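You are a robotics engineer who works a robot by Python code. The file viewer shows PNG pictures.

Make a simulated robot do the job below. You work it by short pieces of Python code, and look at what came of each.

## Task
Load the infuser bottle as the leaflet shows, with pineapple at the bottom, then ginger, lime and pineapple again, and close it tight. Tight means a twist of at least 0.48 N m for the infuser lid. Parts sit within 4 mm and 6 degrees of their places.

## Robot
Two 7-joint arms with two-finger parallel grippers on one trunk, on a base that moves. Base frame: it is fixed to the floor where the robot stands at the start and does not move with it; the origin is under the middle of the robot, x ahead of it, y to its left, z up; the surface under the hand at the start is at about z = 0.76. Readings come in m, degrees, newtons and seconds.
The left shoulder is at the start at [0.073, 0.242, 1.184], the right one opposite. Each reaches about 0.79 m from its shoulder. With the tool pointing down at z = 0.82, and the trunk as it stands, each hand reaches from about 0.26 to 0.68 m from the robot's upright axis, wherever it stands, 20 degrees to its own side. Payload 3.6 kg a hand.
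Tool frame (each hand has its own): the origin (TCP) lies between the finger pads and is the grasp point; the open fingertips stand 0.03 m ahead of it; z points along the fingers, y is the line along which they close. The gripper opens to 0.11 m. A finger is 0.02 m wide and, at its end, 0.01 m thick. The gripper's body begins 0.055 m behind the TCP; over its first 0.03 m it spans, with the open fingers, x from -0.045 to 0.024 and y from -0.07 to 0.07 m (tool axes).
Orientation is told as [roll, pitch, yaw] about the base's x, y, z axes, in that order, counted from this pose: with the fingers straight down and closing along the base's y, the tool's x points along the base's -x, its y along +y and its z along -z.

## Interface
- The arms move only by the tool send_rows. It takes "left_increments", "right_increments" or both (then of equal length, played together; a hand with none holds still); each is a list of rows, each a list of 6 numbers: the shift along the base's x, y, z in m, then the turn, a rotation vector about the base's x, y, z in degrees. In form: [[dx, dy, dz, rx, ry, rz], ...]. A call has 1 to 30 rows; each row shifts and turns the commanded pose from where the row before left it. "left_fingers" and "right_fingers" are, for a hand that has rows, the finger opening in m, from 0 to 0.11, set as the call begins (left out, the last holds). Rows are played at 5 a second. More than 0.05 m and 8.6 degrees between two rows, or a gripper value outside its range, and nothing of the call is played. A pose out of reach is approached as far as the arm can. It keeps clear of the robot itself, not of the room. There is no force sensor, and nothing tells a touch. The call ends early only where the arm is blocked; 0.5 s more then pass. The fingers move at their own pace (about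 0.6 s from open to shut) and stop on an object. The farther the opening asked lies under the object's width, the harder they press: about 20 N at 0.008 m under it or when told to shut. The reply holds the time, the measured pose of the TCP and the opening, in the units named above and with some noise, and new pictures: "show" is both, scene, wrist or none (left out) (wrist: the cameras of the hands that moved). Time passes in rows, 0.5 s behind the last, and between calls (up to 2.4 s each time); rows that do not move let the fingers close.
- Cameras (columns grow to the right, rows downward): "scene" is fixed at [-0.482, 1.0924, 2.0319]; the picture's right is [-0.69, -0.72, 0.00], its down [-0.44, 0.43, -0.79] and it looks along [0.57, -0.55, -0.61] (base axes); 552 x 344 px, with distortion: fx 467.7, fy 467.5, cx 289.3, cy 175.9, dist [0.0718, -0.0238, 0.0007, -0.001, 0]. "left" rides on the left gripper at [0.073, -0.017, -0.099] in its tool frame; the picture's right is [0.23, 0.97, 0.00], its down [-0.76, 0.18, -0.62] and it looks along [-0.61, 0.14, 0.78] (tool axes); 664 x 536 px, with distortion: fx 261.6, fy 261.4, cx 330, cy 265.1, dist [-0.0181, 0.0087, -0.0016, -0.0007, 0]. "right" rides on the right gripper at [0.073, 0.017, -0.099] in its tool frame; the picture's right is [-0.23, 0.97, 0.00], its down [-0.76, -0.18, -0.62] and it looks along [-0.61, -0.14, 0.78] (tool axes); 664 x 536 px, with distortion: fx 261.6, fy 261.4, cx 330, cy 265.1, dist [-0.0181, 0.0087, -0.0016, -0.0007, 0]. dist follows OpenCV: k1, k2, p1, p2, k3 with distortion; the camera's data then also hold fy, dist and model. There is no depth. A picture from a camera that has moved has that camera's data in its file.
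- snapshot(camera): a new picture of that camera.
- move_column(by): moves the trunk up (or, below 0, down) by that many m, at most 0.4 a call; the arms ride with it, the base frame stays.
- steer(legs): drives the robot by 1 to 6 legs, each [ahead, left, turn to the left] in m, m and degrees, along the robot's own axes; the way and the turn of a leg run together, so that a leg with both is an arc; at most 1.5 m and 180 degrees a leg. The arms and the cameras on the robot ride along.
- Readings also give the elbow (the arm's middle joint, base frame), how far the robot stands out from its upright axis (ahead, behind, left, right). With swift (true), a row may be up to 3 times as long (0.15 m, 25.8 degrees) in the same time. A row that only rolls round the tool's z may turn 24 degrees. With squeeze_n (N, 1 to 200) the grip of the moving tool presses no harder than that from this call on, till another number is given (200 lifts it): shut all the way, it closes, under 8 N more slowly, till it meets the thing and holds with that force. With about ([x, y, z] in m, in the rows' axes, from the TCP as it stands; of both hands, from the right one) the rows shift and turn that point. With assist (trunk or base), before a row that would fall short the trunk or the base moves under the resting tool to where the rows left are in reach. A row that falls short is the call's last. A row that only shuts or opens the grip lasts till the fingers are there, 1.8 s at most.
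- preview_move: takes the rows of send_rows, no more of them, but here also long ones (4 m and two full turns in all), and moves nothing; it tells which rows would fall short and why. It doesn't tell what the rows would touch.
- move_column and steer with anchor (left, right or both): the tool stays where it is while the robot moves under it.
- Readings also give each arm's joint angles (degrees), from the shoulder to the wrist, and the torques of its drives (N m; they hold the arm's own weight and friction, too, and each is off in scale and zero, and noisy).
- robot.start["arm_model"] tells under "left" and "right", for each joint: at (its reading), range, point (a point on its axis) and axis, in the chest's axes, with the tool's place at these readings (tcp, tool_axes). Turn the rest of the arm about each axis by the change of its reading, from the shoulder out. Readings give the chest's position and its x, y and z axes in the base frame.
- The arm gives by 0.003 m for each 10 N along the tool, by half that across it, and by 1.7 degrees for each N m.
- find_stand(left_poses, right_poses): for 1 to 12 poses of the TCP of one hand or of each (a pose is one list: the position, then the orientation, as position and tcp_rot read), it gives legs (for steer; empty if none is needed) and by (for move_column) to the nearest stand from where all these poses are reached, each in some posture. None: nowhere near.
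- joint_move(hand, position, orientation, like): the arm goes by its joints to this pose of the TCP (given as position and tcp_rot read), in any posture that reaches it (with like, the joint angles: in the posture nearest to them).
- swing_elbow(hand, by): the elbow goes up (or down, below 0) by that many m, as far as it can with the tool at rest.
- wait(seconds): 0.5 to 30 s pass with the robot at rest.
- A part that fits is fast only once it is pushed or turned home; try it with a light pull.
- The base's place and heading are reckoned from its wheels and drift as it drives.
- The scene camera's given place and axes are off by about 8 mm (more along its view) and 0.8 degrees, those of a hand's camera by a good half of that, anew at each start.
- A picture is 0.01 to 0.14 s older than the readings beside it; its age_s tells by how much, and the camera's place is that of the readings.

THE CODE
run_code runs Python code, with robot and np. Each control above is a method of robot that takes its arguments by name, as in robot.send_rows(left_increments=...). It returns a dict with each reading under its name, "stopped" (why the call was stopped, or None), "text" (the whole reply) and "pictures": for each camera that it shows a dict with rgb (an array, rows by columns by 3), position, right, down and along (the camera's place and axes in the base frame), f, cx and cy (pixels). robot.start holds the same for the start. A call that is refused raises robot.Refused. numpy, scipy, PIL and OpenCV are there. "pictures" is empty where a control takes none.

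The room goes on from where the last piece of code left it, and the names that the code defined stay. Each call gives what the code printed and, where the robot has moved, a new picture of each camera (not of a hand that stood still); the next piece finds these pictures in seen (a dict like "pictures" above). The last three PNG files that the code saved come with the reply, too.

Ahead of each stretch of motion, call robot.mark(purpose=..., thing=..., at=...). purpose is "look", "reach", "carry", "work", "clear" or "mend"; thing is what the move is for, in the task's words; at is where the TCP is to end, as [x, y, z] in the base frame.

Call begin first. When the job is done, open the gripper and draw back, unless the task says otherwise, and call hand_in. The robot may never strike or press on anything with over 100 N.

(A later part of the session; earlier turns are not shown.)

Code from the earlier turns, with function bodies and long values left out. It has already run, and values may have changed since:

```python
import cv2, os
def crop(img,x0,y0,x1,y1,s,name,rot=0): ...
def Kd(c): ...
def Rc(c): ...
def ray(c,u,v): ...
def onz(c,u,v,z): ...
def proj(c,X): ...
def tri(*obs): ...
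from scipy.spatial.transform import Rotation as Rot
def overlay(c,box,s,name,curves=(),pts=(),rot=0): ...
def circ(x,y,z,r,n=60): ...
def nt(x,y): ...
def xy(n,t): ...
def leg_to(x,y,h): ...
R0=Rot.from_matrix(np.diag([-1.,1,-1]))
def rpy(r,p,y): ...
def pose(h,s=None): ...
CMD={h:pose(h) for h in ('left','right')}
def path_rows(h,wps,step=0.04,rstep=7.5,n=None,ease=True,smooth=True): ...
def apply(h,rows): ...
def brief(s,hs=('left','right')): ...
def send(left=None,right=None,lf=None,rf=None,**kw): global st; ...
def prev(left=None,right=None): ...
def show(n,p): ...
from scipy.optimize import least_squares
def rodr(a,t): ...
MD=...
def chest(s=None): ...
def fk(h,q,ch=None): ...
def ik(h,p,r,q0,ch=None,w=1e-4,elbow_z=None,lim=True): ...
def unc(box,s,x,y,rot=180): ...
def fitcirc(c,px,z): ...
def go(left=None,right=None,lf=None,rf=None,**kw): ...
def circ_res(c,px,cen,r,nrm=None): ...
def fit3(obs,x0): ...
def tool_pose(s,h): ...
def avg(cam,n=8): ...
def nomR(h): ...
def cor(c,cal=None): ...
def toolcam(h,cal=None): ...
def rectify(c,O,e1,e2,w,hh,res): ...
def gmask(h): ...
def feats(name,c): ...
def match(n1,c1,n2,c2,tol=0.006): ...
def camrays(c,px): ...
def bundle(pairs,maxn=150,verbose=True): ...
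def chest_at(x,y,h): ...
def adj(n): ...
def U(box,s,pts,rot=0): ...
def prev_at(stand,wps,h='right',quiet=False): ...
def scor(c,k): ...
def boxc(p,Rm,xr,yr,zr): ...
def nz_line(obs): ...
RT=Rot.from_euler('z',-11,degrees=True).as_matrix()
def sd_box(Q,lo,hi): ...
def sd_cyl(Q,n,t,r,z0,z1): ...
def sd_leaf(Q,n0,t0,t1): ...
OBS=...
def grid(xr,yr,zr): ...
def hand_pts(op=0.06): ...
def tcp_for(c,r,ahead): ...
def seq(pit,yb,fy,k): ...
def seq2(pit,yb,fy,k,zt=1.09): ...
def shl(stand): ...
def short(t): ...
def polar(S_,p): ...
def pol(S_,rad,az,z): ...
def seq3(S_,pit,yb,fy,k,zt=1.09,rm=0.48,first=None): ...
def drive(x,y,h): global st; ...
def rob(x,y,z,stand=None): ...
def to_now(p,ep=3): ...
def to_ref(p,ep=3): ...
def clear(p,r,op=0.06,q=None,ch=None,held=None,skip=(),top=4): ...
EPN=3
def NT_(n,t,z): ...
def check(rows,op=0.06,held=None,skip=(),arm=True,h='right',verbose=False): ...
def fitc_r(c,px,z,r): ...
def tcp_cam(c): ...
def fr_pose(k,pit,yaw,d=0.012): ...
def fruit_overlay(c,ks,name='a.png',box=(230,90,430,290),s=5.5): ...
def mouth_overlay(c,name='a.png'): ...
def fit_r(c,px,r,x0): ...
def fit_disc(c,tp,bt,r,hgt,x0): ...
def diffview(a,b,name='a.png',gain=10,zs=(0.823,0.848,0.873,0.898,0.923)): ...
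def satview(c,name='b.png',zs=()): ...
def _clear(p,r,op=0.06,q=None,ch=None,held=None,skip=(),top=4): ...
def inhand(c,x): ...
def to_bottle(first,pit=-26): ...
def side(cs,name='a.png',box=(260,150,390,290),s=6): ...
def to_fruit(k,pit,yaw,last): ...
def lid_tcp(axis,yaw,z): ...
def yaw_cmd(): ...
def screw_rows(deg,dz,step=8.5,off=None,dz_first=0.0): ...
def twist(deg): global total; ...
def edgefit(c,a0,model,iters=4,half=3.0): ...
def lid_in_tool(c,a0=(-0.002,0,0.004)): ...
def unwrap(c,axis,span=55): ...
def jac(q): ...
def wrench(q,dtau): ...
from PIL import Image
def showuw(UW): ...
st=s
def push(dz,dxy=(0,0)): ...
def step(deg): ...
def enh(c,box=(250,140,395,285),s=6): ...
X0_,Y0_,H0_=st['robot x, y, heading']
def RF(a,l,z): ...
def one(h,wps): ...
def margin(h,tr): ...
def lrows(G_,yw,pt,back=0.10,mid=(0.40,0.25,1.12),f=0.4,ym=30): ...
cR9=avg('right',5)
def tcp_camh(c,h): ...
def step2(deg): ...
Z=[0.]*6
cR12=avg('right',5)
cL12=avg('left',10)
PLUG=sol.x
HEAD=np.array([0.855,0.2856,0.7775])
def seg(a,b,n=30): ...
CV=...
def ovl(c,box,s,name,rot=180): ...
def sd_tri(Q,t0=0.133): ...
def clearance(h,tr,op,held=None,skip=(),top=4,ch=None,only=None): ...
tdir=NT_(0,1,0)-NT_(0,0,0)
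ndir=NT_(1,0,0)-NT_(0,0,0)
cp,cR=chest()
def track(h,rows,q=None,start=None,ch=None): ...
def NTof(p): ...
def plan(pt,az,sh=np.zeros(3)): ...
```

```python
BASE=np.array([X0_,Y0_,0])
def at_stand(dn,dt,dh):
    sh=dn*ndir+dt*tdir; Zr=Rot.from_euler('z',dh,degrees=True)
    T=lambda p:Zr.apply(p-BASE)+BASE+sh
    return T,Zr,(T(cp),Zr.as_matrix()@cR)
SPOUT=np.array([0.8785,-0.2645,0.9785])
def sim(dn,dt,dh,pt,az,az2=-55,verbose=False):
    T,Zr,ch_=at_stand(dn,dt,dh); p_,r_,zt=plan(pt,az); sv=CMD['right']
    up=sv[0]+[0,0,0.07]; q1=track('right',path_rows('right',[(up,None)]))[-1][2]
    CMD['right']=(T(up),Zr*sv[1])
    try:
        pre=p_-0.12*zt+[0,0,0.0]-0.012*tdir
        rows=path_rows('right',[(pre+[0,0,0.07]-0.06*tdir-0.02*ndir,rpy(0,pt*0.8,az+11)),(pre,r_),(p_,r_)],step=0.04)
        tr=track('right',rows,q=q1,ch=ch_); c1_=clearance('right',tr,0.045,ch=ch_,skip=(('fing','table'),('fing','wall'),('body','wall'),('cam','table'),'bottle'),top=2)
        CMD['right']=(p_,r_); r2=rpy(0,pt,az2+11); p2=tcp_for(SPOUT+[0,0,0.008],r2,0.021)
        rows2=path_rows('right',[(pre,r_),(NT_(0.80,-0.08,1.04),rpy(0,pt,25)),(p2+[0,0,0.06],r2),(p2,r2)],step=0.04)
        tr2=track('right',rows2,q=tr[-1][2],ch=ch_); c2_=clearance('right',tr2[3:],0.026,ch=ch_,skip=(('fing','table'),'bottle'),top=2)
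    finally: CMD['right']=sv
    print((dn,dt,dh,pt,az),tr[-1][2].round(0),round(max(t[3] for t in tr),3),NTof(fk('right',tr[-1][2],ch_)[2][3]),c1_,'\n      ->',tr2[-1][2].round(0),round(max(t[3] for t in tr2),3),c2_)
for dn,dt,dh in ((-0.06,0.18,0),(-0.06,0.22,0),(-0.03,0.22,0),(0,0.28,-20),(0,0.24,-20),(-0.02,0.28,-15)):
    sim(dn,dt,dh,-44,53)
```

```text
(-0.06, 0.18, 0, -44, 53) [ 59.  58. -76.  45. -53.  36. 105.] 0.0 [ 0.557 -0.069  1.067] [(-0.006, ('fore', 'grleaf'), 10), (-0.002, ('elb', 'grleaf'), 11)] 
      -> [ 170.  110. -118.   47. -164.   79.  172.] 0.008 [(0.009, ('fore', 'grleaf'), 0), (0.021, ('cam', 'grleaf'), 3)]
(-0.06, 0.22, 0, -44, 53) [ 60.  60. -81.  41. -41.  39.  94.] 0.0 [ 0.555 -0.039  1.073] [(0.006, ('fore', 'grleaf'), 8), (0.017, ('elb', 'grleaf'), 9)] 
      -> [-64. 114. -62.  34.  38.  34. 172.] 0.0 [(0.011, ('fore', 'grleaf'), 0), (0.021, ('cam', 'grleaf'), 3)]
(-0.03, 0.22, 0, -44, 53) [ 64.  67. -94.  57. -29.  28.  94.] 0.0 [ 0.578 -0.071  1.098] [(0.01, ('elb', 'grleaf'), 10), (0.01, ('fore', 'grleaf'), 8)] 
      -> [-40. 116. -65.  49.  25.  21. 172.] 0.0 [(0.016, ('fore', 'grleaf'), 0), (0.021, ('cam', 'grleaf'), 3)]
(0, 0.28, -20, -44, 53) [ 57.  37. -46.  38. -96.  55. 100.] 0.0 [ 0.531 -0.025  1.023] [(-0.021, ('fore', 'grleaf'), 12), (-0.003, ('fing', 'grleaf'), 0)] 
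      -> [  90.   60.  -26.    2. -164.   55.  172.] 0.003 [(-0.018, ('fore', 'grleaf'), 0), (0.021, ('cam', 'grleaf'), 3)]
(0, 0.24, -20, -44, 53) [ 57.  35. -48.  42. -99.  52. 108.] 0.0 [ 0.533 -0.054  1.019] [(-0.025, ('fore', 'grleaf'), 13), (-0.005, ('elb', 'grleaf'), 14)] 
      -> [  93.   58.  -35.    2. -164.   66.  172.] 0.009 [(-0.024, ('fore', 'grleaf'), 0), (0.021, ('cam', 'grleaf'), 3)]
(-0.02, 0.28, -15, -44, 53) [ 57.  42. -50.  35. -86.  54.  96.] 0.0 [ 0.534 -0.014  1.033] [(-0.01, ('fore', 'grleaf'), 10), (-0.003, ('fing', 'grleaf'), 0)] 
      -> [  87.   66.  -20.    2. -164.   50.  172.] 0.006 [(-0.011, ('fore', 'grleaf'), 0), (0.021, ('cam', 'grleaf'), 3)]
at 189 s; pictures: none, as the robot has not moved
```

```python
import time
def fkJ(h,q,ch):
    m=MD[h]; cp_,cR_=ch; Rm=cR_.copy(); t=cp_.copy(); pts=[];axs=[]
    for i in range(7):
        pts.append(Rm@m['pt'][i]+t); axs.append(Rm@m['ax'][i])
        Ri=rodr(m['ax'][i],np.radians(q[i]-m['at'][i])); t=t+Rm@(m['pt'][i]-Ri@m['pt'][i]); Rm=Rm@Ri
    p=Rm@m['tcp']+t; pts=np.array(pts); axs=np.array(axs)
    return p,Rm@m['T'],pts,np.r_[np.cross(axs,p-pts).T,axs.T]
def ftrack(h,rows,q,start,ch):
    p,r=start; q=np.array(q,float); out=[]; rg=MD[h]['rng']
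    for w in rows:
        for k in range(3):
            p=p+np.array(w[:3])/3; r=Rot.from_rotvec(np.array(w[3:])/3,degrees=True)*r; Rt=(r*R0).as_matrix()
            for it in range(2):
                P_,R_,pts,J=fkJ(h,q,ch); E=Rt@R_.T; e=np.r_[p-P_,0.5*np.array([E[2,1]-E[1,2],E[0,2]-E[2,0],E[1,0]-E[0,1]])]
                q=np.clip(q+np.degrees(J.T@np.linalg.solve(J@J.T+1e-5*np.eye(6),e)),rg[:,0],rg[:,1])
        out.append((p,r,q.copy(),float(np.linalg.norm(p-fkJ(h,q,ch)[0]))))
    return out
_o=np.array(to_ref(np.zeros(3),EPN)); _A=np.array([to_ref(e,EPN)-_o for e in np.eye(3)])
OK_=['wall','sill','grleaf','infleaf','infstrut','grater','slices','bluegin','table','pmould','rack','lolleaf','inffoot']
def fclear(tr,op,ch,skip=(),top=3,obs=OK_):
    hp=hand_pts(op); parts={k:[] for k in list(hp)+['fore','elb','upper']}; rad={k:v[1] for k,v in hp.items()}; rad.update(fore=0.037,elb=0.048,upper=0.052); a=np.linspace(0,1,12)[:,None]
    for p,r,q,e in tr:
        Rm=(r*R0).as_matrix()
        for k,(X,_) in hp.items(): parts[k].append(p+X@Rm.T)
        pts=fkJ('right',q,ch)[2]
        parts['fore'].append(pts[4]+(pts[5]-pts[4])*a);parts['elb'].append(pts[3]+(pts[4]-pts[3])*a);parts['upper'].append(pts[1]+(pts[3]-pts[1])*a)
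    out=[]
    for k,X in parts.items():
        X=np.array(X); Q=(X.reshape(-1,3)@_A+_o)@RT.T
        for o in obs:
            if (k,o) in skip: continue
            d=OBS[o](Q).reshape(len(tr),-1).min(1)-rad[k]; out.append((round(float(d.min()),3),k,o,int(d.argmin())))
    return sorted(out)[:top]
UP=CMD['right'][0]+[0,0,0.07]; qUP=ftrack('right',path_rows('right',[(UP,None)]),st['right_joint angles'],CMD['right'],(cp,cR))[-1][2]
SK=(('fing','table'),('fing','wall'),('body','wall'),('cam','table'),('cam','slices'))
def sim(dn,dt,dh,pt,az):
    T,Zr,ch_=at_stand(dn,dt,dh); p_,r_,zt=plan(pt,az); sv=CMD['right']; st0=(T(UP),Zr*sv[1]); CMD['right']=st0
    try:
        w1=p_-0.085*ndir-0.10*tdir+[0,0,0.21]; w2=p_-0.03*ndir-0.04*tdir+[0,0,0.09]
        rows=path_rows('right',[(w1,rpy(0,pt*0.8,az+11)),(w2,r_),(p_,r_)],step=0.04)
    finally: CMD['right']=sv
    tr=ftrack('right',rows,qUP,st0,ch_); c_=fclear(tr,0.045,ch_,skip=SK,top=3)
    return c_[0][0],(dn,dt,dh,pt,az),tr[-1][2].round(0).tolist(),round(max(t[3] for t in tr),3),NTof(fkJ('right',tr[-1][2],ch_)[2][3]).tolist(),c_
t0=time.time(); res=[]
for dh in (0,12,25):
    for dn in (-0.03,-0.07,-0.11):
        for dt in (0.12,0.18,0.24,0.28):
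            res.append(sim(dn,dt,dh,-44,52))
print(time.time()-t0)
for r_ in sorted(res,reverse=True)[:22]: print(r_[1:])
```

```text
2.6277568340301514
((-0.11, 0.28, 12, -44, 52), [-66.0, -23.0, 147.0, 2.0, 164.0, -164.0, 172.0], 1.033, [-0.008, 0.046, 1.128], [(0.007, 'body', 'infleaf', 7), (0.01, 'fore', 'infleaf', 10), (0.029, 'wrist', 'infleaf', 10)])
((-0.11, 0.24, 12, -44, 52), [66.0, 67.0, -125.0, 29.0, 16.0, 52.0, 64.0], 0.024, [0.547, 0.047, 1.089], [(0.007, 'body', 'infleaf', 7), (0.02, 'fore', 'infleaf', 11), (0.025, 'fing', 'infleaf', 5)])
((-0.03, 0.28, 12, -44, 52), [153.0, 115.0, -147.0, 63.0, -64.0, 44.0, 96.0], 0.105, [0.526, -0.043, 1.072], [(0.006, 'body', 'infleaf', 7), (0.017, 'body', 'sill', 0), (0.028, 'fing', 'sill', 0)])
((-0.03, 0.18, 12, -44, 52), [108.0, 87.0, -142.0, 75.0, 55.0, -8.0, 37.0], 0.153, [0.601, -0.091, 1.166], [(0.006, 'body', 'infleaf', 7), (0.017, 'body', 'sill', 0), (0.022, 'fing', 'infleaf', 5)])
((-0.07, 0.28, 12, -44, 52), [170.0, 117.0, -147.0, 43.0, -80.0, 58.0, 89.0], 0.24, [0.506, -0.016, 1.055], [(0.006, 'body', 'infleaf', 7), (0.023, 'fore', 'grleaf', 11), (0.029, 'wrist', 'infleaf', 10)])
((-0.07, 0.24, 12, -44, 52), [79.0, 71.0, -144.0, 44.0, 31.0, 45.0, 55.0], 0.05, [0.589, 0.03, 1.121], [(0.006, 'body', 'infleaf', 7), (0.025, 'fing', 'infleaf', 5), (0.027, 'fore', 'infleaf', 11)])
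((-0.07, 0.18, 12, -44, 52), [78.0, 72.0, -127.0, 52.0, 17.0, 31.0, 68.0], 0.0, [0.59, -0.03, 1.124], [(0.006, 'body', 'infleaf', 7), (0.021, 'fing', 'infleaf', 5), (0.029, 'wrist', 'infleaf', 10)])
((-0.11, 0.18, 12, -44, 52), [61.0, 59.0, -105.0, 20.0, -7.0, 50.0, 77.0], 0.0, [0.548, 0.022, 1.066], [(0.006, 'body', 'infleaf', 7), (0.021, 'fing', 'infleaf', 5), (0.029, 'wrist', 'infleaf', 10)])
((-0.03, 0.12, 12, -44, 52), [68.0, 77.0, -105.0, 71.0, -7.0, 11.0, 93.0], 0.0, [0.619, -0.113, 1.127], [(0.005, 'body', 'infleaf', 7), (0.017, 'body', 'sill', 0), (0.017, 'elb', 'grleaf', 11)])
((-0.07, 0.24, 25, -44, 52), [158.0, 122.0, -147.0, 42.0, -76.0, 57.0, 88.0], 0.005, [0.536, 0.022, 1.04], [(0.005, 'body', 'infleaf', 8), (0.006, 'fing', 'infleaf', 2), (0.015, 'body', 'sill', 0)])
((-0.07, 0.18, 25, -44, 52), [158.0, 122.0, -147.0, 54.0, -80.0, 48.0, 103.0], 0.032, [0.535, -0.039, 1.04], [(0.005, 'body', 'infleaf', 8), (0.015, 'body', 'sill', 0), (0.015, 'fore', 'grleaf', 9)])
((-0.07, 0.18, 0, -44, 52), [57.0, 54.0, -67.0, 40.0, -61.0, 39.0, 105.0], 0.0, [0.547, -0.057, 1.056], [(0.005, 'body', 'infleaf', 9), (0.005, 'elb', 'grleaf', 11), (0.005, 'fore', 'grleaf', 11)])
((-0.07, 0.12, 12, -44, 52), [65.0, 71.0, -99.0, 55.0, -17.0, 22.0, 96.0], 0.0, [0.587, -0.086, 1.107], [(0.005, 'body', 'infleaf', 7), (0.013, 'elb', 'grleaf', 11), (0.02, 'fing', 'infleaf', 5)])
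((-0.11, 0.12, 12, -44, 52), [60.0, 60.0, -85.0, 30.0, -31.0, 39.0, 93.0], 0.0, [0.551, -0.036, 1.07], [(0.005, 'body', 'infleaf', 7), (0.019, 'fing', 'infleaf', 5), (0.022, 'elb', 'grleaf', 10)])
((-0.11, 0.18, 25, -44, 52), [170.0, 121.0, -147.0, 33.0, -94.0, 60.0, 91.0], 0.078, [0.514, -0.012, 1.037], [(0.004, 'fing', 'infleaf', 0), (0.005, 'body', 'infleaf', 8), (0.026, 'body', 'sill', 0)])
((-0.03, 0.24, 12, -44, 52), [126.0, 114.0, -143.0, 80.0, -58.0, 31.0, 108.0], 0.077, [0.506, -0.111, 1.111], [(0.003, 'fore', 'grleaf', 11), (0.006, 'body', 'infleaf', 7), (0.017, 'body', 'sill', 0)])
((-0.11, 0.24, 0, -44, 52), [-66.0, -23.0, -147.0, 2.0, -164.0, -52.0, -172.0], 1.428, [-0.067, 0.052, 1.131], [(0.002, 'body', 'infleaf', 7), (0.018, 'fing', 'grleaf', 0), (0.022, 'fing', 'infleaf', 6)])
((-0.03, 0.28, 0, -44, 52), [66.0, 70.0, -103.0, 51.0, -13.0, 35.0, 78.0], 0.0, [0.573, -0.022, 1.105], [(0.0, 'body', 'infleaf', 7), (0.019, 'fing', 'infleaf', 6), (0.029, 'wrist', 'infleaf', 11)])
((-0.03, 0.24, 0, -44, 52), [63.0, 69.0, -93.0, 56.0, -26.0, 29.0, 91.0], 0.0, [0.574, -0.058, 1.099], [(0.0, 'body', 'infleaf', 7), (0.018, 'fing', 'infleaf', 6), (0.021, 'elb', 'grleaf', 11)])
((-0.07, 0.28, 25, -44, 52), [164.0, 120.0, -147.0, 28.0, -78.0, 66.0, 75.0], 0.002, [0.549, 0.076, 1.043], [(-0.0, 'fing', 'infleaf', 2), (0.003, 'body', 'infleaf', 9), (0.015, 'body', 'sill', 0)])
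((-0.07, 0.24, 0, -44, 52), [59.0, 57.0, -77.0, 32.0, -43.0, 45.0, 89.0], 0.0, [0.546, -0.008, 1.064], [(-0.001, 'body', 'infleaf', 7), (0.021, 'fing', 'infleaf', 6), (0.029, 'wrist', 'infleaf', 11)])
((-0.11, 0.28, 0, -44, 52), [-66.0, -23.0, -147.0, 2.0, -164.0, 164.0, -172.0], 1.19, [-0.067, 0.092, 1.131], [(-0.002, 'body', 'infleaf', 7), (0.021, 'fing', 'grleaf', 0), (0.024, 'fing', 'infleaf', 6)])
at 189 s; pictures: none, as the robot has not moved
```

```python
def sim2(dn,dt,dh,pt,az,az2=-55,pr=False):
    T,Zr,ch_=at_stand(dn,dt,dh); p_,r_,zt=plan(pt,az); sv=CMD['right']; st0=(T(UP),Zr*sv[1]); CMD['right']=st0
    try:
        w1=p_-0.07*ndir-0.135*tdir+[0,0,0.20]; w2=p_-0.03*ndir-0.06*tdir+[0,0,0.08]
        rows=path_rows('right',[(w1,rpy(0,pt*0.85,az+11)),(w2,r_),(p_,r_)],step=0.04)
        tr=ftrack('right',rows,qUP,st0,ch_); c_=fclear(tr,0.045,ch_,skip=SK,top=3)
        CMD['right']=(p_,r_); r2=rpy(0,pt,az2+11); p2=tcp_for(SPOUT+[0,0,0.008],r2,0.021)
        rows2=path_rows('right',[(w2,r_),(w1,r_),(NT_(0.82,-0.16,1.09),rpy(0,pt,15)),(p2+[0,0,0.05],r2),(p2,r2)],step=0.04)
        tr2=ftrack('right',rows2,tr[-1][2],(p_,r_),ch_); c2_=fclear(tr2,0.026,ch_,skip=SK,top=3)
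    finally: CMD['right']=sv
    print((dn,dt,dh,pt,az,az2),'start',NTof(st0[0]),tr[-1][2].round(0),round(max(t[3] for t in tr),3),NTof(fkJ('right',tr[-1][2],ch_)[2][3]),c_,'\n     ->',tr2[-1][2].round(0),round(max(t[3] for t in tr2),3),NTof(fkJ('right',tr2[-1][2],ch_)[2][3]),c2_)
    if pr:
        for t in tr+tr2: print(NTof(t[0]),t[2].round(0),round(t[3],3))
for a_ in ((-0.05,0.22,5),(-0.07,0.18,10),(-0.06,0.20,7),(-0.04,0.25,0),(-0.06,0.22,0)):
    sim2(*a_,-44,52)
sim2(-0.06,0.20,7,-44,52,pr=True)
```

```text
(-0.05, 0.22, 5, -44, 52, -55) start [ 0.793 -0.156  1.035] [  71.   70. -111.   53.   -4.   30.   78.] 0.0 [ 0.581 -0.041  1.113] [(0.027, 'body', 'infleaf', 9), (0.028, 'fore', 'grleaf', 9), (0.03, 'wrist', 'infleaf', 12)] 
     -> [ 159.  110. -107.   39. -164.   69.  172.] 0.023 [ 0.484 -0.149  1.109] [(0.02, 'cam', 'grleaf', 7), (0.027, 'body', 'infleaf', 2), (0.028, 'fore', 'grleaf', 2)]
(-0.07, 0.18, 10, -44, 52, -55) start [ 0.805 -0.134  1.035] [  75.   70. -120.   50.    8.   30.   74.] 0.0 [ 0.584 -0.038  1.117] [(0.027, 'body', 'infleaf', 9), (0.028, 'fore', 'grleaf', 9), (0.03, 'wrist', 'infleaf', 12)] 
     -> [ 150.  115.  -99.   46. -164.   73.  172.] 0.033 [ 0.47  -0.17   1.097] [(0.02, 'cam', 'grleaf', 7), (0.027, 'body', 'infleaf', 2), (0.027, 'fore', 'grleaf', 2)]
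(-0.06, 0.2, 7, -44, 52, -55) start [ 0.796 -0.152  1.035] [  72.   70. -112.   51.   -2.   30.   78.] 0.0 [ 0.581 -0.043  1.112] [(0.027, 'body', 'infleaf', 9), (0.027, 'fore', 'grleaf', 9), (0.03, 'wrist', 'infleaf', 12)] 
     -> [ 155.  112. -104.   44. -164.   72.  172.] 0.029 [ 0.475 -0.162  1.101] [(0.02, 'cam', 'grleaf', 7), (0.027, 'body', 'infleaf', 2), (0.027, 'fore', 'grleaf', 2)]
(-0.04, 0.25, 0, -44, 52, -55) start [ 0.766 -0.186  1.035] [ 65.  67. -97.  50. -22.  33.  86.] 0.0 [ 0.568 -0.039  1.097] [(0.024, 'fore', 'grleaf', 9), (0.027, 'body', 'infleaf', 9), (0.03, 'elb', 'grleaf', 11)] 
     -> [ 120.   94. -124.   26. -115.   51.  172.] 0.0 [ 0.497 -0.136  1.168] [(0.02, 'cam', 'grleaf', 7), (0.025, 'fore', 'grleaf', 2), (0.027, 'body', 'infleaf', 2)]
(-0.06, 0.22, 0, -44, 52, -55) start [ 0.746 -0.216  1.035] [ 60.  60. -82.  43. -41.  37.  95.] 0.0 [ 0.554 -0.042  1.075] [(0.014, 'fore', 'grleaf', 9), (0.018, 'elb', 'grleaf', 10), (0.027, 'body', 'infleaf', 9)] 
     -> [ 170.  100. -146.   30. -157.   66.  172.] 0.036 [ 0.478 -0.162  1.137] [(0.015, 'fore', 'grleaf', 2), (0.019, 'elb', 'grleaf', 0), (0.02, 'cam', 'grleaf', 7)]
(-0.06, 0.2, 7, -44, 52, -55) start [ 0.796 -0.152  1.035] [  72.   70. -112.   51.   -2.   30.   78.] 0.0 [ 0.581 -0.043  1.112] [(0.027, 'body', 'infleaf', 9), (0.027, 'fore', 'grleaf', 9), (0.03, 'wrist', 'infleaf', 12)] 
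     -> [ 155.  112. -104.   44. -164.   72.  172.] 0.029 [ 0.475 -0.162  1.101] [(0.02, 'cam', 'grleaf', 7), (0.027, 'body', 'infleaf', 2), (0.027, 'fore', 'grleaf', 2)]
[ 0.797 -0.14   1.034] [  60.  102.  -56.   64. -112.  105.  107.] 0.0
[ 0.8   -0.119  1.03 ] [  66.  104.  -63.   69. -103.   96.  112.] 0.0
[ 0.803 -0.097  1.023] [ 72. 106. -70.  74. -95.  86. 116.] 0.0
[ 0.807 -0.076  1.014] [ 77. 107. -77.  77. -87.  76. 118.] 0.0
[ 0.811 -0.056  1.003] [ 81. 108. -84.  80. -79.  66. 118.] 0.0
[ 0.816 -0.035  0.99 ] [ 85. 108. -90.  83. -72.  57. 118.] 0.0
[ 0.824 -0.015  0.965] [ 86. 105. -95.  82. -68.  50. 118.] 0.0
[0.835 0.003 0.931] [  88.  100. -103.   79.  -59.   42.  115.] 0.0
[0.847 0.022 0.895] [  90.   94. -112.   75.  -45.   35.  107.] 0.0
[0.858 0.042 0.863] [  88.   88. -117.   70.  -26.   30.   95.] 0.0
[0.869 0.064 0.834] [  81.   81. -117.   63.  -12.   28.   86.] 0.0
[0.88  0.086 0.805] [  74.   73. -114.   56.   -4.   29.   80.] 0.0
[0.885 0.096 0.793] [  72.   70. -112.   51.   -2.   30.   78.] 0.0
[0.878 0.083 0.809] [  75.   74. -114.   57.   -5.   29.   81.] 0.0
[0.867 0.06  0.839] [  83.   82. -118.   65.  -14.   28.   87.] 0.0
[0.856 0.038 0.87 ] [  91.   89. -120.   71.  -29.   30.   97.] 0.0
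[0.844 0.017 0.904] [  94.   97. -115.   76.  -46.   35.  107.] 0.0
[ 0.831 -0.004  0.939] [  93.  103. -107.   80.  -57.   42.  112.] 0.0
[ 0.82  -0.023  0.972] [  92.  108. -100.   83.  -63.   48.  113.] 0.0
[ 0.814 -0.043  0.997] [ 91. 111. -95.  84. -66.  52. 114.] 0.0
[ 0.812 -0.061  1.019] [ 88. 114. -90.  87. -70.  50. 126.] 0.0
[ 0.813 -0.079  1.039] [ 84. 117. -85.  89. -75.  48. 137.] 0.0
[ 0.814 -0.096  1.058] [ 80. 119. -81.  91. -80.  47. 148.] 0.0
[ 0.817 -0.114  1.074] [ 77. 121. -77.  91. -85.  46. 159.] 0.0
[ 0.819 -0.133  1.085] [ 73. 122. -75.  91. -90.  45. 169.] 0.0
[ 0.82  -0.154  1.09 ] [ 71. 123. -74.  91. -95.  45. 172.] 0.0
[ 0.819 -0.181  1.09 ] [  73.  123.  -75.   90. -103.   48.  172.] 0.0
[ 0.817 -0.218  1.088] [  84.  122.  -78.   86. -114.   57.  172.] 0.0
[ 0.813 -0.261  1.086] [ 101.  120.  -83.   81. -128.   68.  172.] 0.0
[ 0.809 -0.306  1.082] [ 115.  119.  -86.   74. -140.   76.  172.] 0.0
[ 0.805 -0.349  1.077] [ 126.  117.  -88.   66. -151.   80.  172.] 0.0
[ 0.801 -0.385  1.071] [ 134.  114.  -89.   57. -160.   81.  172.] 0.0
[ 0.799 -0.412  1.063] [ 142.  111.  -90.   49. -164.   79.  172.] 0.011
[ 0.797 -0.424  1.054] [ 144.  109.  -94.   44. -164.   78.  172.] 0.022
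[ 0.797 -0.424  1.023] [ 150.  111. -101.   44. -164.   74.  172.] 0.026
[ 0.797 -0.424  1.002] [ 155.  112. -104.   44. -164.   72.  172.] 0.029
at 189 s; pictures: none, as the robot has not moved
```

```python
for az2 in (45,55,65):
    r2=rpy(0,-44,az2+11); p2=tcp_for(SPOUT+[0,0,0.008],r2,0.021)
    rows=path_rows('right',[(UP+[0,0,0.03],None),(p2+[0,0,0.09],r2),(p2,r2)],step=0.03)
    tr=ftrack('right',rows,st['right_joint angles'],CMD['right'],(cp,cR))
    print(az2,tr[-1][2].round(0),round(max(t[3] for t in tr),3),fclear(tr[3:],0.026,(cp,cR),top=3),robot.preview_move(right_increments=rows)['text'][:120])
T_,Zr_,ch_=at_stand(-0.055,0.21,6); STAND=(*T_(BASE)[:2],H0_+6); print(STAND)
p_,r_,zt=plan(-44,52); w1=p_-0.07*ndir-0.135*tdir+[0,0,0.20]; w2=p_-0.03*ndir-0.06*tdir+[0,0,0.08]
prev_at(STAND,[(T_(UP),Zr_*CMD['right'][1]),(w1,rpy(0,-37,63)),(w2,r_),(p_,r_)])
```

```text
45 [ 105.  116. -100.   66.  -72.   77.   88.] 0.0 [(0.0, 'cam', 'grleaf', 10), (0.047, 'body', 'grleaf', 10), (0.061, 'flange', 'grleaf', 10)] every row is in reach
55 [ 100.  110. -101.   54.  -66.   88.   70.] 0.0 [(0.017, 'cam', 'grleaf', 10), (0.051, 'body', 'grleaf', 10), (0.065, 'body', 'lolleaf', 10)] every row is in reach
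65 [  88.  101. -100.   38.  -60.  102.   49.] 0.0 [(0.038, 'cam', 'grleaf', 11), (0.053, 'body', 'lolleaf', 11), (0.058, 'body', 'grleaf', 11)] every row is in reach
(np.float64(0.04472369579022453), np.float64(0.23941634375256188), 53.6)
every row is in reach
at 189 s; pictures: scene
```

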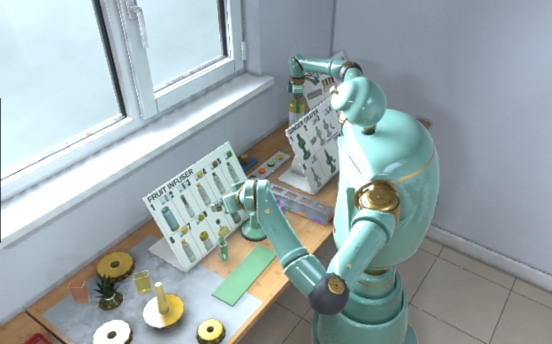

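```python
robot.mark(purpose='clear',thing='infuser bottle',at=[0.879,-0.264,1.04])
s=go(right=[Z,Z,[0,0,0.012,0,0,0],[0,0,0.025,0,0,0],[0,0,0.025,0,0,0],[0,0,0.013,0,0,0]],rf=0.095)
cR14=avg('right',10); cS14=avg('scene',6); cL14=avg('left',4); print(tcp_cam(cR14),lid_in_tool(cR14,(0.0,0,0.076)))
ST3=st['robot x, y, heading']; print(st['text'])
```

```text
every row is in reach
t 190.9 stopped: None
right [0.8798, -0.2634, 1.0408] [0.1, 0.1, 50.2] open 0.0953 | cmd [ 0.879  -0.264   1.0399] [ 0.  0. 50.]
   q [62.1, 99.7, -55.0, 60.4, -121.5, 112.6, 103.1] tau [4.56, 10.88, 5.55, 0.17, 0.1, -0.03, -0.17] elbow [0.5919, -0.283, 1.2195]
(array([ 0.8781, -0.2646,  1.0402]), array([ 0.0608,  0.0627, 50.0518])) (array([0.0015, 0.0004, 0.0722]), 1.1983965492522668)
clock: 190.9
left_position: [0.3327, 0.5076, 1.1593]
left_tcp_rot: [-0.3, -49.9, -11.7]
left_opening: 0.1095
left_joint angles: [91.2, 64.8, -62.2, 122.5, 119.6, -70.2, 18.4]
left_joint torques: [12.79, 0.97, 6.48, -1.74, 0.03, 0.62, -0.01]
left_elbow: [-0.0808, 0.5583, 1.1814]
right_position: [0.8798, -0.2634, 1.0408]
right_tcp_rot: [0.1, 0.1, 50.2]
right_opening: 0.0953
right_joint angles: [62.1, 99.7, -55.0, 60.4, -121.5, 112.6, 103.1]
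right_joint torques: [4.56, 10.88, 5.55, 0.17, 0.1, -0.03, -0.17]
right_elbow: [0.5919, -0.283, 1.2195]
right joints allow a turn about the tool's z of: [70.0, -280.0]
trunk travel left (down, up): [-0.298, 0.465]
robot x, y, heading: [0.1411, 0.0449, 47.6]
stands out: [0.539, 0.304, 0.585, 0.814]
chest position: [0.1785, 0.084, 1.1896]
chest axes: [[0.6686, 0.7293, -0.1453], [-0.7371, 0.6757, 0.0001], [0.0982, 0.107, 0.9894]]
at 191 s; pictures: scene, right
```

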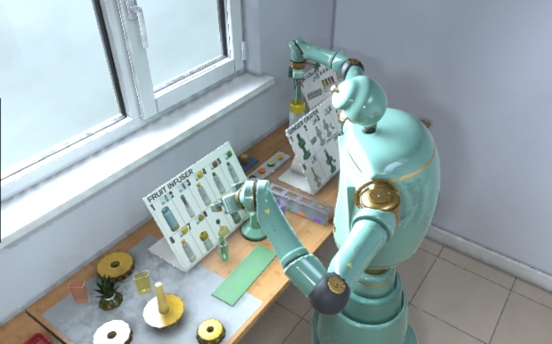

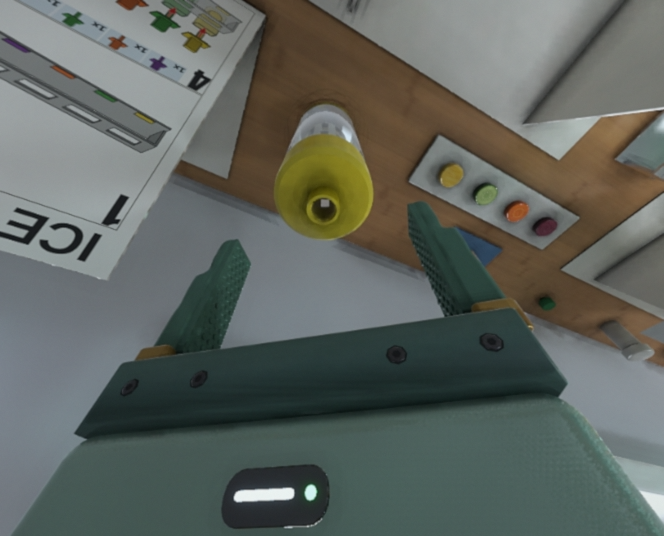

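```python
robot.mark(purpose='reach',thing='green plug',at=[float(v) for v in p_])
drive(*STAND)
print(st['text'])
cR15=avg('right',10); cL15=avg('left',6)
print(tcp_cam(cR15),CMD['right'][0],CMD['right'][1].as_euler('xyz',degrees=True))
ovl(cR15,(330,100,664,420),4,'a.png'); ovl(cL15,(0,0,360,230),3,'c.png')
```

```text
[0.0516, 0.2421, 53.6] [0.538, 0.322, 0.585, 0.815]
t 193.1 stopped: None
left [0.1884, 0.7191, 1.1587] [-0.3, -50.0, -5.6] open 0.1095 | cmd [0.1884 0.7191 1.1587] [ -0.3 -50.   -5.6]
   q [91.2, 64.8, -62.2, 122.5, 119.6, -70.2, 18.4] tau [12.45, 0.71, 6.2, -1.62, -0.1, 0.64, 0.03] elbow [-0.2276, 0.7282, 1.1827]
right [0.8137, 0.0128, 1.0402] [0.1, 0.1, 56.3] open 0.0953 | cmd [0.8137 0.0128 1.0402] [ 0.1  0.1 56.3]
   q [62.1, 99.7, -55.0, 60.4, -121.5, 112.6, 103.1] tau [5.37, 10.54, 5.59, 0.25, 0.25, -0.09, -0.1] elbow [0.5293, -0.041, 1.2177]
clock: 193.1
left_position: [0.1884, 0.7191, 1.1587]
left_tcp_rot: [-0.3, -50.0, -5.6]
left_opening: 0.1095
left_joint angles: [91.2, 64.8, -62.2, 122.5, 119.6, -70.2, 18.4]
left_joint torques: [12.45, 0.71, 6.2, -1.62, -0.1, 0.64, 0.03]
left_elbow: [-0.2276, 0.7282, 1.1827]
right_position: [0.8137, 0.0128, 1.0402]
right_tcp_rot: [0.1, 0.1, 56.3]
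right_opening: 0.0953
right_joint angles: [62.1, 99.7, -55.0, 60.4, -121.5, 112.6, 103.1]
right_joint torques: [5.37, 10.54, 5.59, 0.25, 0.25, -0.09, -0.1]
right_elbow: [0.5293, -0.041, 1.2177]
trunk travel left (down, up): [-0.303, 0.46]
robot x, y, heading: [0.0516, 0.2421, 53.6]
stands out: [0.538, 0.322, 0.585, 0.815]
chest position: [0.0823, 0.2836, 1.1892]
chest axes: [[0.5873, 0.7963, -0.1449], [-0.8047, 0.5936, 0.0006], [0.0864, 0.1163, 0.9895]]
(array([0.8136, 0.0109, 1.0388]), array([ 0.1241,  0.1783, 56.3161])) [0.8137 0.0128 1.0402] [ 0.1  0.1 56.3]
at 193 s; pictures: scene, right, left, a.png, c.png
```

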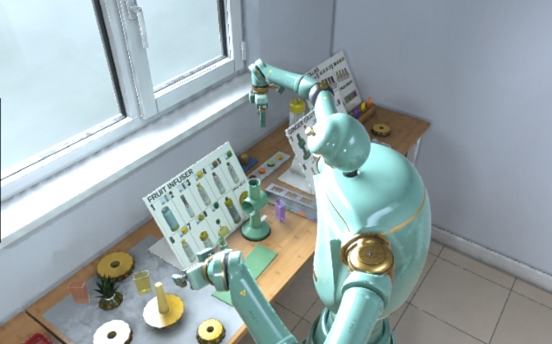

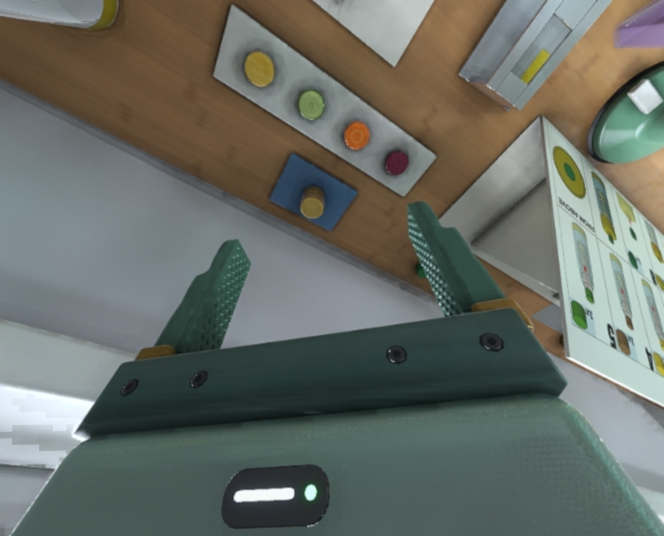

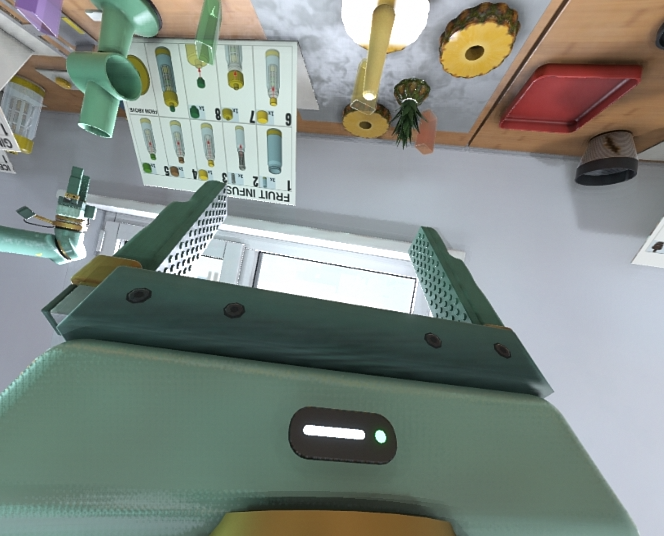

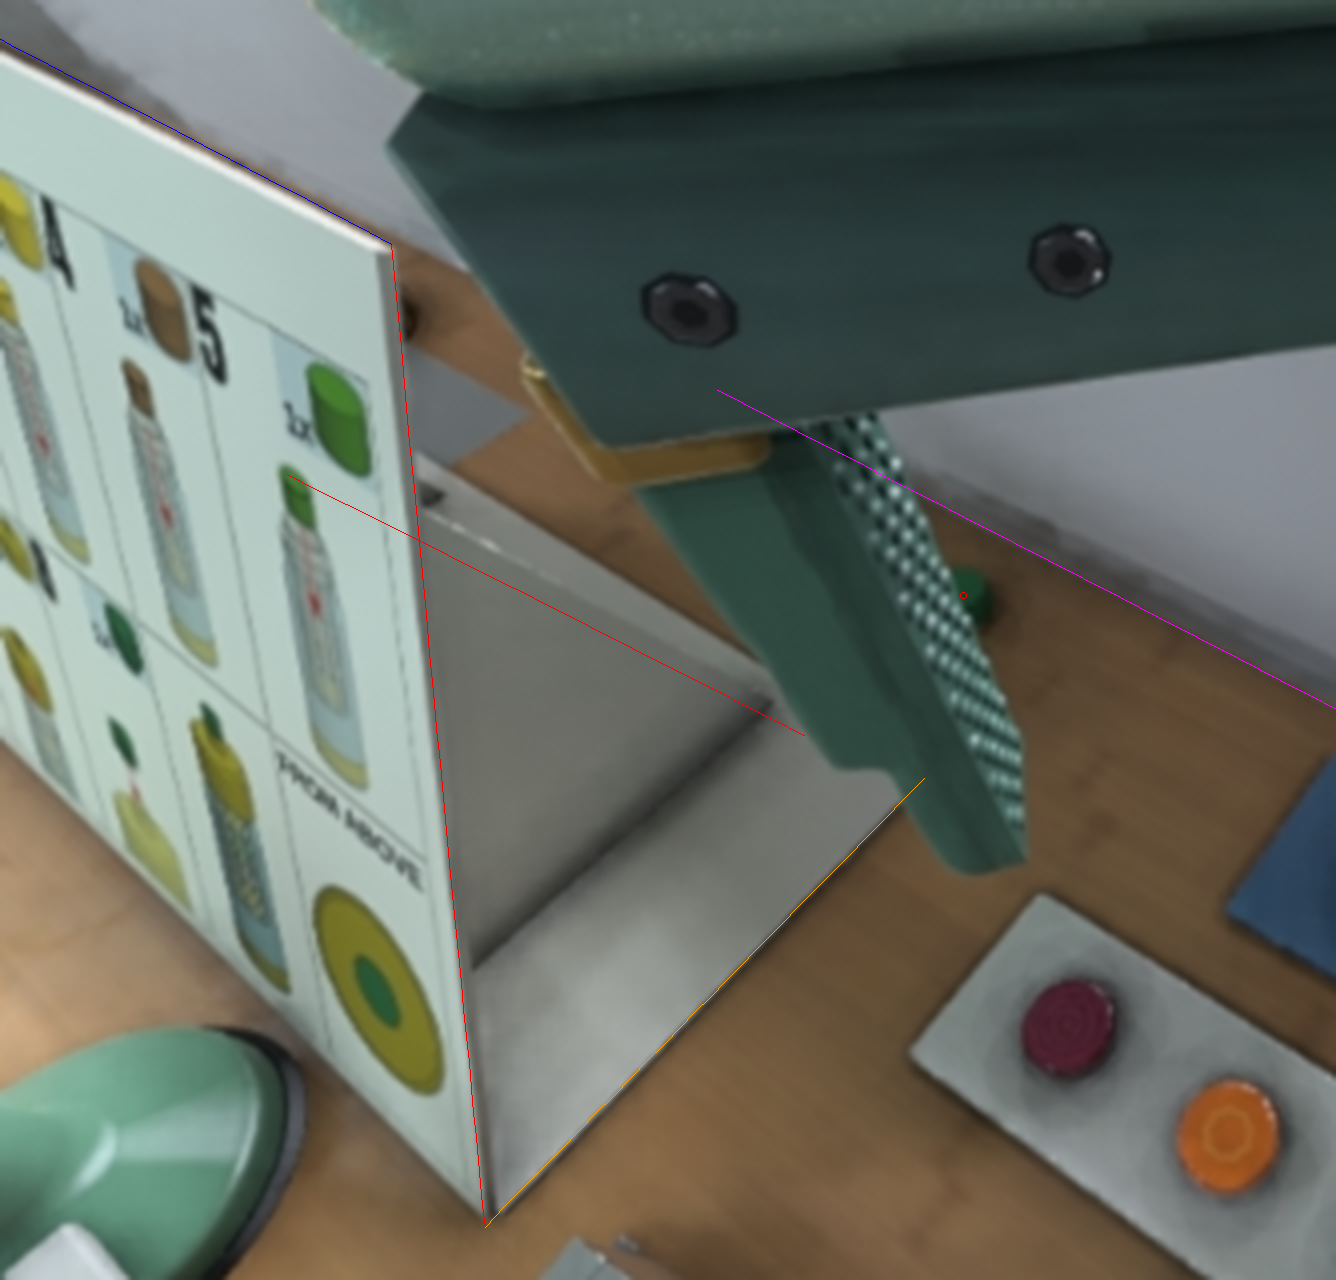

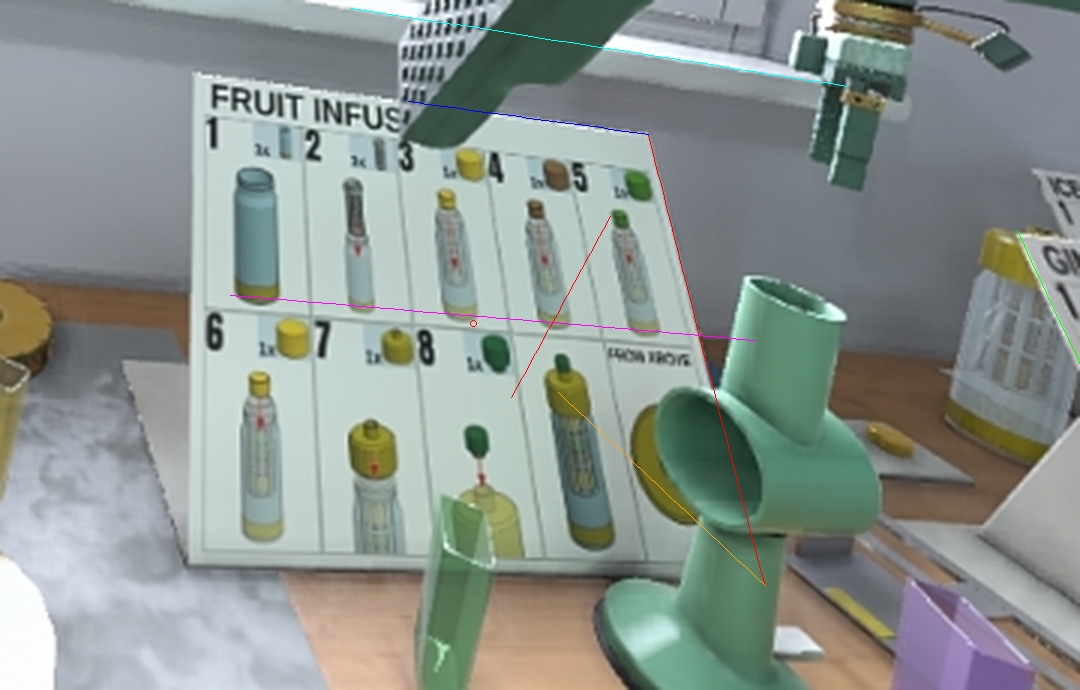

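```python
pc,rc=tcp_camh(cR15,'right'); Rm=(rc*R0).as_matrix(); cl=cor(cL15)
def ring(cen,rad):
    v=cen-cl['position']; v/=np.linalg.norm(v); e1=np.cross(v,[0,0,1.]);e1/=np.linalg.norm(e1);e2=np.cross(v,e1); a=np.linspace(0,2*np.pi,40)
    return cen+rad*(np.outer(np.cos(a),e1)+np.outer(np.sin(a),e2))
overlay(cl,(0,160,130,280),8,'a.png',curves=[ring(pc+Rm@[0.079,0.017,-0.108],0.027),ring(pc+Rm@[0,0,-0.19],0.058),ring(pc+Rm@[0,0,-0.125],0.04)],pts=list(pc+hand_pts(0.095)['body'][0][::3]@Rm.T)+[pc+Rm@[0,0,0.03]],rot=180)
CMD['right']=(np.array([0.8137,0.0118,1.0395]),rpy(0.1,0.1,56.3))
ch_=chest()
rows=path_rows('right',[(w1,rpy(0,-37,63)),(w2,r_)],step=0.035)
tr=ftrack('right',rows,st['right_joint angles'],CMD['right'],ch_); print(len(rows),tr[-1][2].round(0),NTof(fkJ('right',tr[-1][2],ch_)[2][3]),fclear(tr,0.05,ch_,top=6))
sv=CMD['right']; CMD['right']=(w2,r_); tr2=ftrack('right',path_rows('right',[(p_,r_)],step=0.02),tr[-1][2],(w2,r_),ch_); CMD['right']=sv
print(tr2[-1][2].round(0),NTof(fkJ('right',tr2[-1][2],ch_)[2][3]),fclear(tr2,0.05,ch_,top=9))
prev(right=rows)
```

```text
11 [  94.   90. -123.   73.  -30.   30.   97.] [ 0.537 -0.123  1.169] [(0.021, 'body', 'infleaf', 8), (0.029, 'fore', 'grleaf', 10), (0.034, 'cam', 'grleaf', 5), (0.04, 'fing', 'wall', 10), (0.042, 'body', 'sill', 6), (0.046, 'body', 'wall', 10)]
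[  74.   70. -117.   53.    4.   29.   74.] [ 0.587 -0.041  1.12 ] [(0.004, 'fing', 'table', 6), (0.01, 'fing', 'wall', 6), (0.016, 'body', 'wall', 6), (0.027, 'body', 'infleaf', 0), (0.028, 'cam', 'table', 6), (0.03, 'fore', 'grleaf', 0), (0.03, 'wrist', 'infleaf', 6), (0.031, 'fing', 'inffoot', 6), (0.038, 'cam', 'slices', 6)]
every row is in reach
at 193 s; pictures: scene, a.png
```

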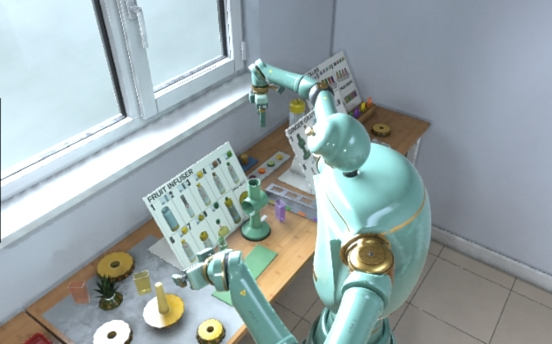

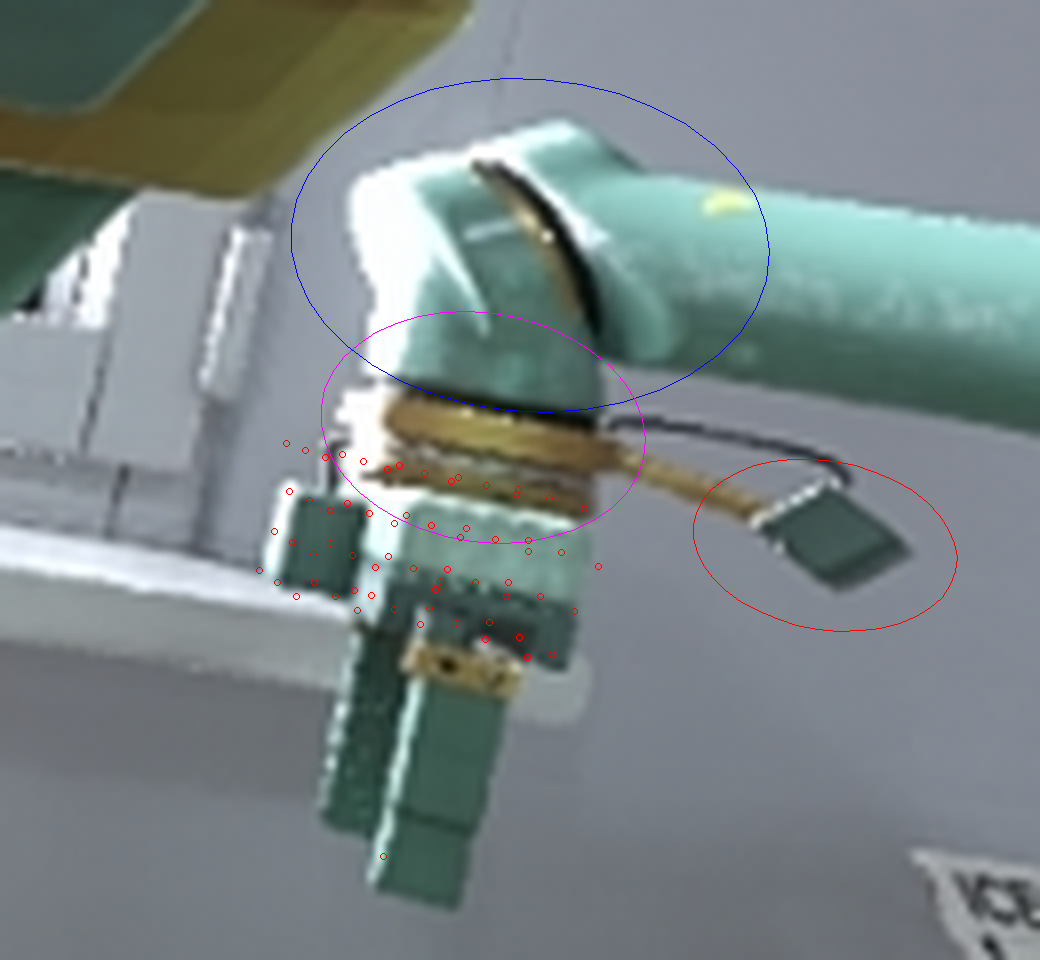

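```python
s=send(right=rows[:7],rf=0.048); print('pred',tr[6][2].round(0))
cR16=avg('right',8)
ch_=chest(); tr=ftrack('right',rows[7:],st['right_joint angles'],CMD['right'],ch_); cc_=fclear(tr,0.048,ch_,top=4); print(tr[-1][2].round(0),cc_)
if cc_[0][0]>0.015 and min([c[0] for c in cc_ if c[1] in('fore','elb','upper')]+[1])>0.02:
    s=go(right=rows[7:]); cR17=avg('right',12); print(tcp_cam(cR17))
    ovl(cR17,(200,60,480,330),4,'a.png')
```

```text
t 194.9 stopped: None
right [0.8113, 0.1495, 0.9734] [0.2, -38.7, 62.7] open 0.0481 | cmd [0.809  0.1472 0.9735] [  0.  -38.7  63. ]
   q [87.5, 106.0, -95.2, 83.6, -70.1, 52.0, 118.7] tau [5.04, 3.67, 6.53, 0.22, 0.57, -0.42, -0.13] elbow [0.502, -0.0722, 1.1961]
pred [ 90. 106. -97.  84. -72.  53. 119.]
[  91.   90. -120.   72.  -29.   30.   96.] [(0.021, 'body', 'infleaf', 1), (0.029, 'fore', 'grleaf', 3), (0.041, 'fing', 'wall', 3), (0.044, 'body', 'sill', 0)]
every row is in reach
t 197.0 stopped: None
right [0.8308, 0.2082, 0.8726] [0.0, -43.9, 62.8] open 0.0481 | cmd [0.8311 0.2078 0.8726] [  0. -44.  63.]
   q [87.8, 90.0, -116.6, 72.1, -29.4, 30.1, 96.4] tau [7.07, 2.7, 5.19, -0.58, 0.48, -0.23, -0.12] elbow [0.5541, -0.0099, 1.1668]
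(array([0.8316, 0.2077, 0.8716]), array([ -0.0687, -43.8059,  62.9235]))
at 197 s; pictures: scene, right, a.png
```

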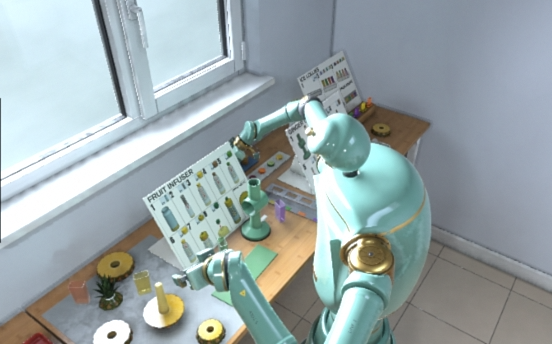

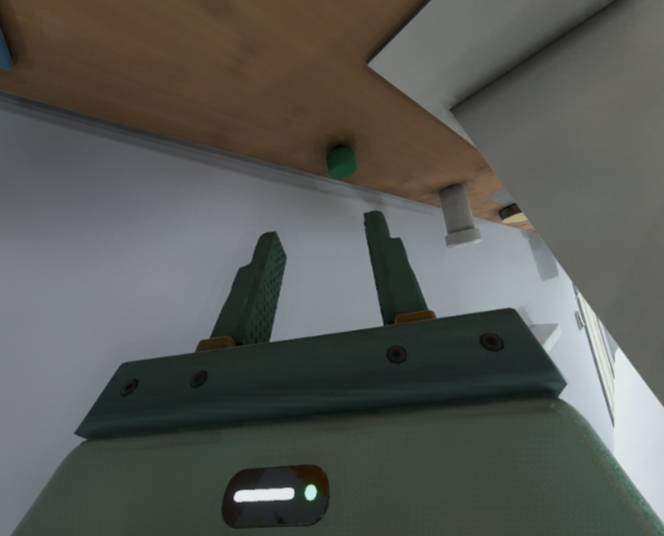

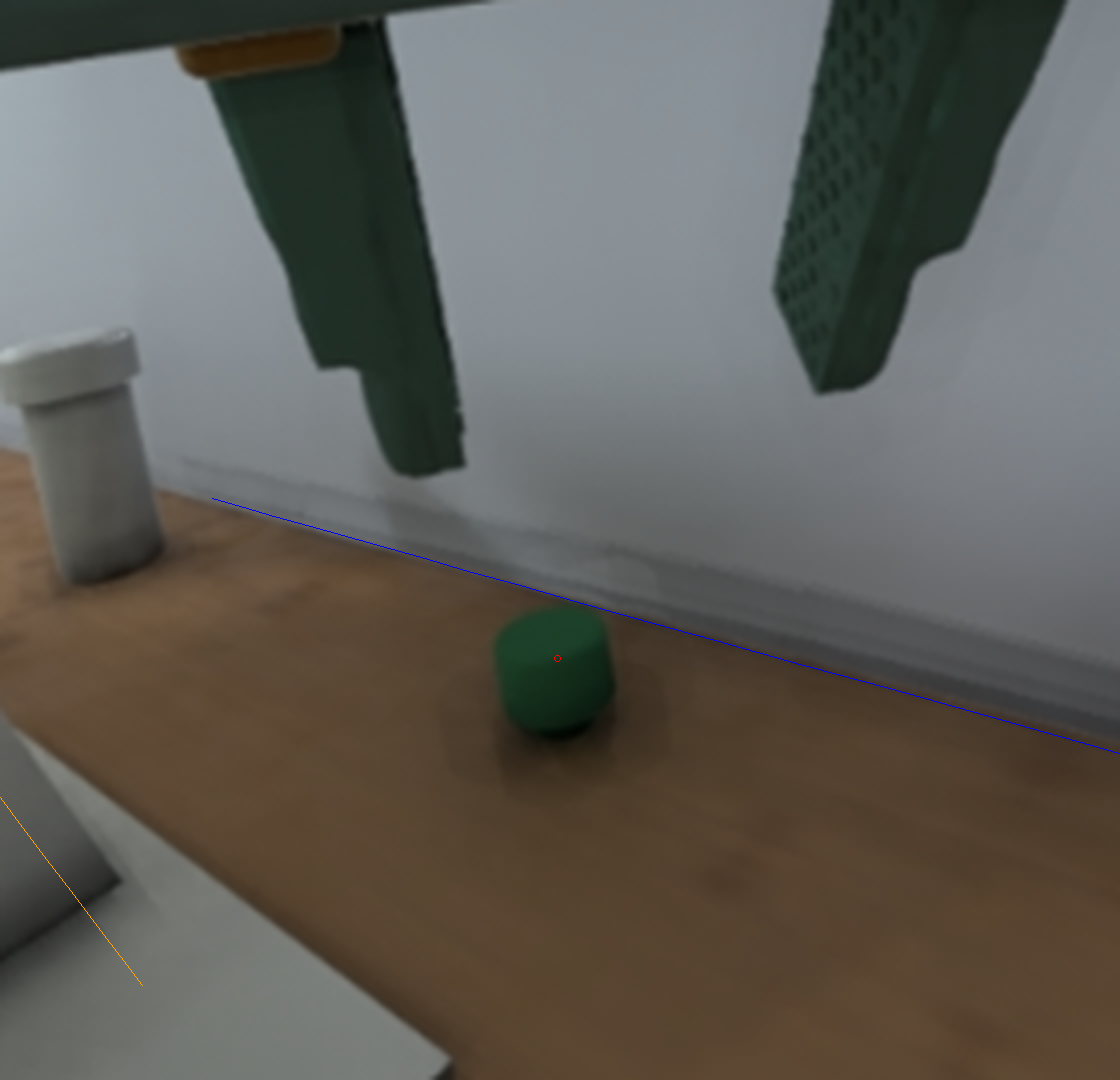

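```python
from scipy.spatial import ConvexHull
def green_contour(c,cen,half=30,s=6,thr=None):
    m=np.round(cen).astype(int); b=(m[0]-half,m[1]-half); im=c['rgb'][b[1]:b[1]+2*half,b[0]:b[0]+2*half].astype(np.float32)
    g=(im[...,1]-im[...,0]); g=cv2.resize(g,None,fx=s,fy=s,interpolation=cv2.INTER_CUBIC)
    if thr is None: thr=(np.percentile(g,97)*0.7+np.median(g))/2
    cs,_=cv2.findContours((g>thr).astype(np.uint8),cv2.RETR_EXTERNAL,cv2.CHAIN_APPROX_NONE); k=max(cs,key=cv2.contourArea)[::6,0]
    return (k+0.5)/s-0.5+b
def hull_sd(P2,px):
    H=ConvexHull(P2); return (px@H.equations[:,:2].T+H.equations[:,2]).max(1)
def head_pts(a): return np.r_[circ(a[0],a[1],a[2],a[3],40),circ(a[0],a[1],a[2]-a[4],a[3],40)]
V=[cor(cR16),cor(cR17)]; CT=[green_contour(c,proj(c,PLUG)[0]) for c in V]
sol=least_squares(lambda a:np.concatenate([hull_sd(proj(c,head_pts(a)),k) for c,k in zip(V,CT)]),[0.855,0.2856,0.783,0.013,0.016],x_scale=1e-3,loss='soft_l1',f_scale=0.3); a=sol.x; print(a,np.sqrt(np.mean(sol.fun**2)))
ims=[]
for c in V:
    m=proj(c,PLUG)[0].round().astype(int); b=(m[0]-30,m[1]-30,m[0]+30,m[1]+30); c2=dict(c); c2['rgb']=(255*(c['rgb']/255)**0.6).astype(np.uint8)
    overlay(c2,b,14,'t.png',curves=[circ(a[0],a[1],a[2],a[3]),circ(a[0],a[1],a[2]-a[4],a[3]),circ(a[0],a[1],0.759,0.008)],rot=180); ims.append(np.array(Image.open('t.png')))
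Image.fromarray(np.hstack(ims)).save('a.png'); os.remove('t.png')
```

```text
[0.8589 0.2942 0.7792 0.012  0.0148] 0.3920881711677431
at 197 s; pictures: a.png
```

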